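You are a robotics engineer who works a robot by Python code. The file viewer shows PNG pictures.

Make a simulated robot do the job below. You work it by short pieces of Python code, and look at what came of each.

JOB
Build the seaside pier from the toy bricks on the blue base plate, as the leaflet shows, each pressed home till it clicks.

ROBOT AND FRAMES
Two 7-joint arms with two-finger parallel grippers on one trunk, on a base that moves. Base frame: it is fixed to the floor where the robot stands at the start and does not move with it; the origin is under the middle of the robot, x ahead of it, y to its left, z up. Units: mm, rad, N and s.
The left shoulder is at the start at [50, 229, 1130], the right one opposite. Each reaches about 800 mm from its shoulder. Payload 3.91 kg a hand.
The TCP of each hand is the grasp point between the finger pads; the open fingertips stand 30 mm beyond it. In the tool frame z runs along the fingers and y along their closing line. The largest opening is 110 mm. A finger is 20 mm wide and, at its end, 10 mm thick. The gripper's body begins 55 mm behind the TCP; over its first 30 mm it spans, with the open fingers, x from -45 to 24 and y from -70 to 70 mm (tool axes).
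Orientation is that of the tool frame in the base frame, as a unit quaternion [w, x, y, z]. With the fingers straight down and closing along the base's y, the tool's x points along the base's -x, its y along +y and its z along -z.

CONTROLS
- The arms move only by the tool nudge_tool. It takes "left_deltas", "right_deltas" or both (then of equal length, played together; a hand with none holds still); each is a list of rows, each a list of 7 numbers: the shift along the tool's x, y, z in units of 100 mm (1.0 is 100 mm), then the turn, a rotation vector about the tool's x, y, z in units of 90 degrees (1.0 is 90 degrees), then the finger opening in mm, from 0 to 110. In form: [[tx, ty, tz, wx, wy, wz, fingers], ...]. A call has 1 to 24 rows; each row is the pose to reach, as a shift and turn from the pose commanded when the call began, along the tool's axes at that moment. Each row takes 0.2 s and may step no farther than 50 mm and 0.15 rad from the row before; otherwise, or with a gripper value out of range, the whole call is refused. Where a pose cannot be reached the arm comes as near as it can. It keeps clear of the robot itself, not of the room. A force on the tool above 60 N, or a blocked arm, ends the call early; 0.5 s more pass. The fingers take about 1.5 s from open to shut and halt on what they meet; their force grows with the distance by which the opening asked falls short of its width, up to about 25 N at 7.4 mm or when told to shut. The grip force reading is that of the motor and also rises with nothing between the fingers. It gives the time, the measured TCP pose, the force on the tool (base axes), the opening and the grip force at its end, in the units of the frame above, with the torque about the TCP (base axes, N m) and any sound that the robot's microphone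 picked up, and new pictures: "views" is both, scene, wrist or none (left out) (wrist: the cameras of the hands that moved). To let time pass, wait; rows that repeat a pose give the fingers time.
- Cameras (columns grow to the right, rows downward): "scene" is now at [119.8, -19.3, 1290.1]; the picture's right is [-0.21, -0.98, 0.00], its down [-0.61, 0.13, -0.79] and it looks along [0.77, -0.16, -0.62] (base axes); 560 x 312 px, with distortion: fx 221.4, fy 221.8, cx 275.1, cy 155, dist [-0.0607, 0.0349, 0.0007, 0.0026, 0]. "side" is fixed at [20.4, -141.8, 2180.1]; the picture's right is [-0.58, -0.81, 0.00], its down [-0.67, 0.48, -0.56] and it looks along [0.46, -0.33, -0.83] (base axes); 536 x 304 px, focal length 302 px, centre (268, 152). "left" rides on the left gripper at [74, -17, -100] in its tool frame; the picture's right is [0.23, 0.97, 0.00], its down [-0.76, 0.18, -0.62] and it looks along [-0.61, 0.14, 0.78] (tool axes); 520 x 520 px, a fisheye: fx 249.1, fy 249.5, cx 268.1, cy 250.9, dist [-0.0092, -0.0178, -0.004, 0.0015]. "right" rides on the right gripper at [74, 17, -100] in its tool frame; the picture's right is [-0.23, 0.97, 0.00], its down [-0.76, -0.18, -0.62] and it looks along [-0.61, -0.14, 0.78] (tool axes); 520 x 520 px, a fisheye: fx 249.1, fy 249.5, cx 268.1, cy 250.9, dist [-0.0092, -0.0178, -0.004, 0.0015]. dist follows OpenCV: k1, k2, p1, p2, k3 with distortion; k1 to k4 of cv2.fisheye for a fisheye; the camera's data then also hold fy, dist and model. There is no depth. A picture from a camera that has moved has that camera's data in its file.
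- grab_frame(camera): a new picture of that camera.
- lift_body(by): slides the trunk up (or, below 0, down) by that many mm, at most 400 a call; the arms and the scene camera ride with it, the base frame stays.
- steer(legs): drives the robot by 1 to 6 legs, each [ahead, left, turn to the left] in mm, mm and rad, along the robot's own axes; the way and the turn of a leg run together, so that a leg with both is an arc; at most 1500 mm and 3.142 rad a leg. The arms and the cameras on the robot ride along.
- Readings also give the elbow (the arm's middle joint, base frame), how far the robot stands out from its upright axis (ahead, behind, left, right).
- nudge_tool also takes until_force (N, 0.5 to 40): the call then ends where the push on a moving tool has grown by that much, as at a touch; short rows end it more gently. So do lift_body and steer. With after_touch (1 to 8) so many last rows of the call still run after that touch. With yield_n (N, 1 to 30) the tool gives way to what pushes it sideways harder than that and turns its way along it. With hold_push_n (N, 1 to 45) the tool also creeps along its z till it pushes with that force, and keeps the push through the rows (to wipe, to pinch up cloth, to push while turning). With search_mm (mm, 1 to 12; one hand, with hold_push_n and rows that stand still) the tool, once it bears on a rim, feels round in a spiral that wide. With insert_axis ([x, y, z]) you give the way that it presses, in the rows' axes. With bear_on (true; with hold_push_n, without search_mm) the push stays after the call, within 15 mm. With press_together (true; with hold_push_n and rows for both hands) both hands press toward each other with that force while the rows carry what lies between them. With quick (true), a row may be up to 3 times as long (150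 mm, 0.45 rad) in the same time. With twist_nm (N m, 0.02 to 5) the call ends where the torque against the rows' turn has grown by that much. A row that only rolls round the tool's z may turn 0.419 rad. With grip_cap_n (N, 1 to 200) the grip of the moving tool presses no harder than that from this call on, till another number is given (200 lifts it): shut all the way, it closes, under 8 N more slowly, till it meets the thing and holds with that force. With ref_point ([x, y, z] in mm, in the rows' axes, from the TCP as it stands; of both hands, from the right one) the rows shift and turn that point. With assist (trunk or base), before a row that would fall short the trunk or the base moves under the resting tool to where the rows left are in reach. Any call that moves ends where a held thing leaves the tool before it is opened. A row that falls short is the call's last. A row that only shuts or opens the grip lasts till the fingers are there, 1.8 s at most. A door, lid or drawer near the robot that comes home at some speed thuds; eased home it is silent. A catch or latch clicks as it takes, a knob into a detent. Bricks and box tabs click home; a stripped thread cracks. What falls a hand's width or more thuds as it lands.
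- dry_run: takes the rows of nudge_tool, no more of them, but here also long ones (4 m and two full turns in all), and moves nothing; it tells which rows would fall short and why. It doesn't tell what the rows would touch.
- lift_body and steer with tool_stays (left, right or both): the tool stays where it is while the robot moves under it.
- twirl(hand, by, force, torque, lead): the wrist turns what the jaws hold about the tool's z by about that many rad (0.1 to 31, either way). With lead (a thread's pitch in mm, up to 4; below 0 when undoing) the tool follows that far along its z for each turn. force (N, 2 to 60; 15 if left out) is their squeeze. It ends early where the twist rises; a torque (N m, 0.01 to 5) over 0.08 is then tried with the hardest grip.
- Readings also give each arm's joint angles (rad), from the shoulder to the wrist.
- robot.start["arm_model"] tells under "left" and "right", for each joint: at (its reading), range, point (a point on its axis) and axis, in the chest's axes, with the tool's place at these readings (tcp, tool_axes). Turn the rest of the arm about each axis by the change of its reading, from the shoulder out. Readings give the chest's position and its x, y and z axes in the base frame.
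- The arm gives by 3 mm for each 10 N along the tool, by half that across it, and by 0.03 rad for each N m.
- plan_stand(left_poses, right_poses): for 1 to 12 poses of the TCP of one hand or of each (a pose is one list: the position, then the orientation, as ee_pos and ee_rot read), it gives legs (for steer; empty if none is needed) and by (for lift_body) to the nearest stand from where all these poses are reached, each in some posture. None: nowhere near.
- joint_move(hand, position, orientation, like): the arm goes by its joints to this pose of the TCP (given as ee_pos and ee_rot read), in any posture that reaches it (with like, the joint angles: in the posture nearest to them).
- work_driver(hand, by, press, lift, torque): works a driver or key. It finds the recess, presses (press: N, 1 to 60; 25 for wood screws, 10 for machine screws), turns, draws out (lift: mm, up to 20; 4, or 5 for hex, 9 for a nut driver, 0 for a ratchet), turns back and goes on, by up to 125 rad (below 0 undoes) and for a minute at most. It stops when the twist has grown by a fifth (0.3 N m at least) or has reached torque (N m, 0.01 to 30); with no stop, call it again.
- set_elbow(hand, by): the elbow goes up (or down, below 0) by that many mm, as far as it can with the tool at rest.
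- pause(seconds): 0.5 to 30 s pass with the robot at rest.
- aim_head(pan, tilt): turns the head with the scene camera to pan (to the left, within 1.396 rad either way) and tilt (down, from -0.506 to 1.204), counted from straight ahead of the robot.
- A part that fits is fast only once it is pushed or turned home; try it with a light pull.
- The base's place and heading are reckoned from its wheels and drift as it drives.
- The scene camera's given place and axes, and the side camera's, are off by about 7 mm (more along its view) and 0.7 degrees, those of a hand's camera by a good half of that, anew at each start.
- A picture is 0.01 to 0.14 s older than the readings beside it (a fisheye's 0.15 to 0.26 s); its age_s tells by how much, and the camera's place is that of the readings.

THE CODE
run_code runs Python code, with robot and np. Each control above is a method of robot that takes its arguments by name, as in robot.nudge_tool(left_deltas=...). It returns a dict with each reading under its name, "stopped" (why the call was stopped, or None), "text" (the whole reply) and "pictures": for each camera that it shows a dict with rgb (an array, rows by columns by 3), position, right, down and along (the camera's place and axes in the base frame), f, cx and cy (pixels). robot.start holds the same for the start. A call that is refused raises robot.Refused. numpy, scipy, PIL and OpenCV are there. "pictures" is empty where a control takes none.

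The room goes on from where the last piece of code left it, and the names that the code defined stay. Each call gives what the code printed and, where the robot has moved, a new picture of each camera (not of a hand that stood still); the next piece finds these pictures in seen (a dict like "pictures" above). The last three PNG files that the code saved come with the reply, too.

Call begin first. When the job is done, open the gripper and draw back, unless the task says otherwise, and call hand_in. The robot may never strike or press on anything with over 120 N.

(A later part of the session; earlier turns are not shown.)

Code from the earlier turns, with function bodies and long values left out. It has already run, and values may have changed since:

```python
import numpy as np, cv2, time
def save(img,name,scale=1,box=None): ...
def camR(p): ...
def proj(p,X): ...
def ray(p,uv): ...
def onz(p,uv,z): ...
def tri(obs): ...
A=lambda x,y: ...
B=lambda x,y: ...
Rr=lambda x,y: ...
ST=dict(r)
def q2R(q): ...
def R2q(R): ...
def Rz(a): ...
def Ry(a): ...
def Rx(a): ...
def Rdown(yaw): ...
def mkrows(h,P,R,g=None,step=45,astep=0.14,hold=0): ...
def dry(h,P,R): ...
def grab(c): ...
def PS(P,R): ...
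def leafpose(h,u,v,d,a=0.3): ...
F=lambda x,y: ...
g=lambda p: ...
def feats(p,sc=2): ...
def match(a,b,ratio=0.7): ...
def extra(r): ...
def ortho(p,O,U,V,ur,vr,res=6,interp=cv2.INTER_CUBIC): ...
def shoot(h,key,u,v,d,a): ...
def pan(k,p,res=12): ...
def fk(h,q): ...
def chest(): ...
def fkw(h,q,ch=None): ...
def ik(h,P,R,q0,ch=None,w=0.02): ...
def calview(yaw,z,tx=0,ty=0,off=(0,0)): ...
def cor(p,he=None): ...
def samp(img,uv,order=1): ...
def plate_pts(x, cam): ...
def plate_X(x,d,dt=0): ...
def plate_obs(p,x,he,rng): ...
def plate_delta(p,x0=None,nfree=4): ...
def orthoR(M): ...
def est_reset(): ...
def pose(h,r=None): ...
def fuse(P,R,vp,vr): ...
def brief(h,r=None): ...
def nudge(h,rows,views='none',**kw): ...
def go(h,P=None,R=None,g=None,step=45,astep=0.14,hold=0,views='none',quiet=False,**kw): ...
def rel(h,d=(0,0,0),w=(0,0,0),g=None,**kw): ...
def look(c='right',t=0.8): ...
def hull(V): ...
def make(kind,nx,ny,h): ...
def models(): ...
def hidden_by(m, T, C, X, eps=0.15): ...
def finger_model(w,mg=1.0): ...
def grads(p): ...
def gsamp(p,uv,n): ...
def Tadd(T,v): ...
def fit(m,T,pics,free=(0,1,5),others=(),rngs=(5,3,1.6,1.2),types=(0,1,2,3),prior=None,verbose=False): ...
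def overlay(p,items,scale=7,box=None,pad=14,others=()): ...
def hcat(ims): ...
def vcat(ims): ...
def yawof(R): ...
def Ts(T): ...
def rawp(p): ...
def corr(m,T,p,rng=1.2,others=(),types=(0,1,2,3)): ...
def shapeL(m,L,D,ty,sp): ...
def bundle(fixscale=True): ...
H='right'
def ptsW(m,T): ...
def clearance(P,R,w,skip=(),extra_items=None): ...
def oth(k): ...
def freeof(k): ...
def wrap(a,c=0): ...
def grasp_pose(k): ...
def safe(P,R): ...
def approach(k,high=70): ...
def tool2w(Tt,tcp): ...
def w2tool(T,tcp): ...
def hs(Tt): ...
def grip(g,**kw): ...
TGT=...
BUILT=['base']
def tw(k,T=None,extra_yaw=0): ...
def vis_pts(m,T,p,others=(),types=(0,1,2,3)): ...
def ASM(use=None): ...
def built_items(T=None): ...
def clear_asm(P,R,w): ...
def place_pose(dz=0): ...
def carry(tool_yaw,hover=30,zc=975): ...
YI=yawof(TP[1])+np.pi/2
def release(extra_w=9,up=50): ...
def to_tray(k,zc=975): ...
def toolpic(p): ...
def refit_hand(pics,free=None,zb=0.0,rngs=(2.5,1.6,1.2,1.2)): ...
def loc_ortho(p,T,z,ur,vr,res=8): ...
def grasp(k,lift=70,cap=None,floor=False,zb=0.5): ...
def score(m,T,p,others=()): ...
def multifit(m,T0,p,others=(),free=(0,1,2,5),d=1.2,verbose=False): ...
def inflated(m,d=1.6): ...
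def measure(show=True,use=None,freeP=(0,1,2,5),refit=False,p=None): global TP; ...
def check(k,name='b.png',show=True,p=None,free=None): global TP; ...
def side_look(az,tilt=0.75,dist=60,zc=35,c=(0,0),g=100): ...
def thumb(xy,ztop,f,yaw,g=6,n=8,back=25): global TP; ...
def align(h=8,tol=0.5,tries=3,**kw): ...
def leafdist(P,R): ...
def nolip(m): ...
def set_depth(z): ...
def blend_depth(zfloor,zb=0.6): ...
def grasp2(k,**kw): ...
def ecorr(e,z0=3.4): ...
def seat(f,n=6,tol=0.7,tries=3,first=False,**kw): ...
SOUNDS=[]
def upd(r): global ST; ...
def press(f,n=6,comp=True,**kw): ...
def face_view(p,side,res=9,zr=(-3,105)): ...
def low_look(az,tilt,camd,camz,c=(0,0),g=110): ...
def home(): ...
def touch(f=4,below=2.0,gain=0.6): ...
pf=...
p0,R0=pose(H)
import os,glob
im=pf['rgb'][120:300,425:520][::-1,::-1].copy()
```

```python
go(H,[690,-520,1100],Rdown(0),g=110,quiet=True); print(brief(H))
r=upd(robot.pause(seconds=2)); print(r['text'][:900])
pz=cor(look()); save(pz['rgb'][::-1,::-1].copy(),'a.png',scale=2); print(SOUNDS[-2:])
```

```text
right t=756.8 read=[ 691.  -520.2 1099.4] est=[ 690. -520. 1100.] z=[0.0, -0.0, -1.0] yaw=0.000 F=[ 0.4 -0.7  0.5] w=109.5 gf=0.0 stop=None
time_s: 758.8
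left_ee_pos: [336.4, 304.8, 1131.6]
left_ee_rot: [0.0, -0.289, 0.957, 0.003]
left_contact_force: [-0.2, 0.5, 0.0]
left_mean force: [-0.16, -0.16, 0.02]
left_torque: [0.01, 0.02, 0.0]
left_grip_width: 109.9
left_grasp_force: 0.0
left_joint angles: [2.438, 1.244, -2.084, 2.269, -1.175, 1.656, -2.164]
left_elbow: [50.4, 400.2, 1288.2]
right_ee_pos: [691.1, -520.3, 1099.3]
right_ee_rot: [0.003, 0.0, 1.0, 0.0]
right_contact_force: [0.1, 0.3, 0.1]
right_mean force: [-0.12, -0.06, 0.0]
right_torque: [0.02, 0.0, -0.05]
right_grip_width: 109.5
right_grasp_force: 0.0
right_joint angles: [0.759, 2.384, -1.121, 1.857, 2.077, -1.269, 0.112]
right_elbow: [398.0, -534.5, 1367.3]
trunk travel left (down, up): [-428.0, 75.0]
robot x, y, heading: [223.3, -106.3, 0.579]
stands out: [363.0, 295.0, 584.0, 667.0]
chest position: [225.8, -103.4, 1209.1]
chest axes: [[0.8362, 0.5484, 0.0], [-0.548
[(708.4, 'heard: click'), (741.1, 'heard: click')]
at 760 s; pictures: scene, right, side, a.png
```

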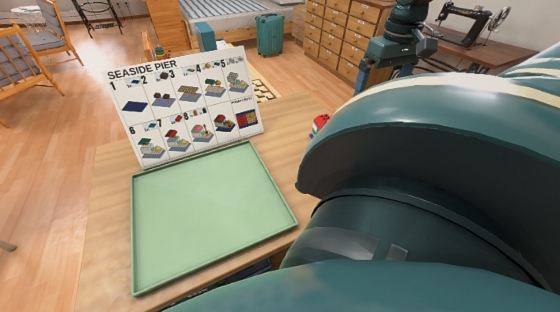

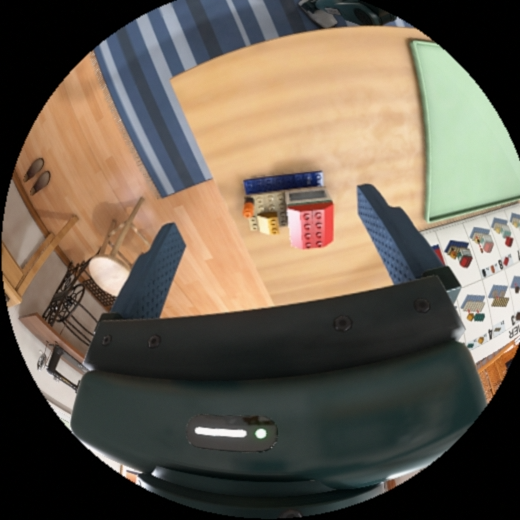

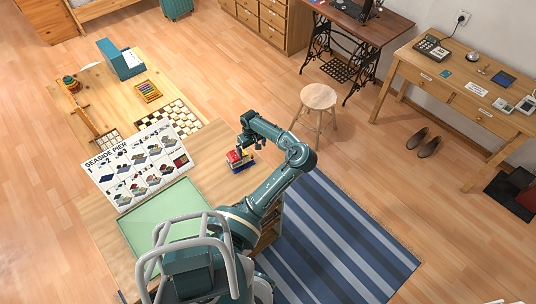

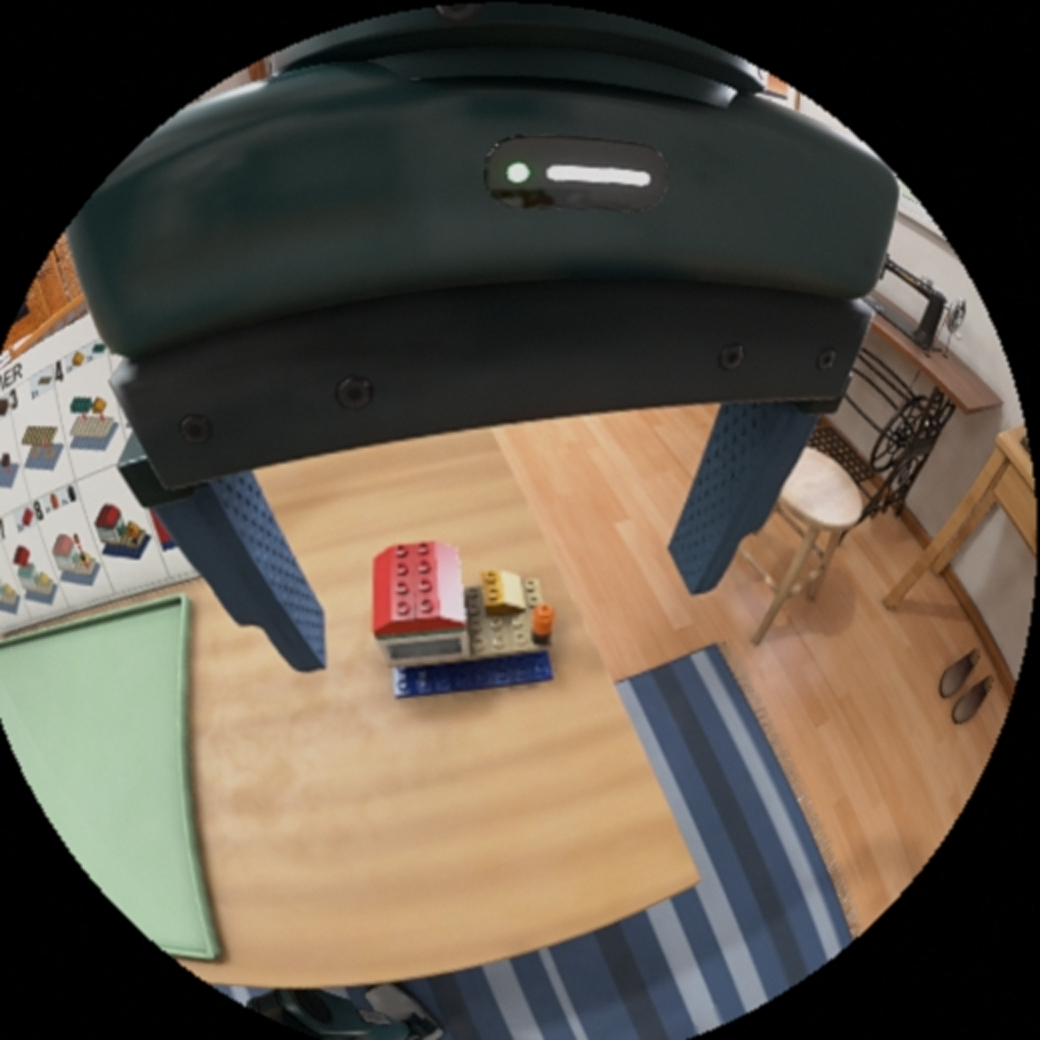

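Request:
hand_in()

```text
Handed in.
```

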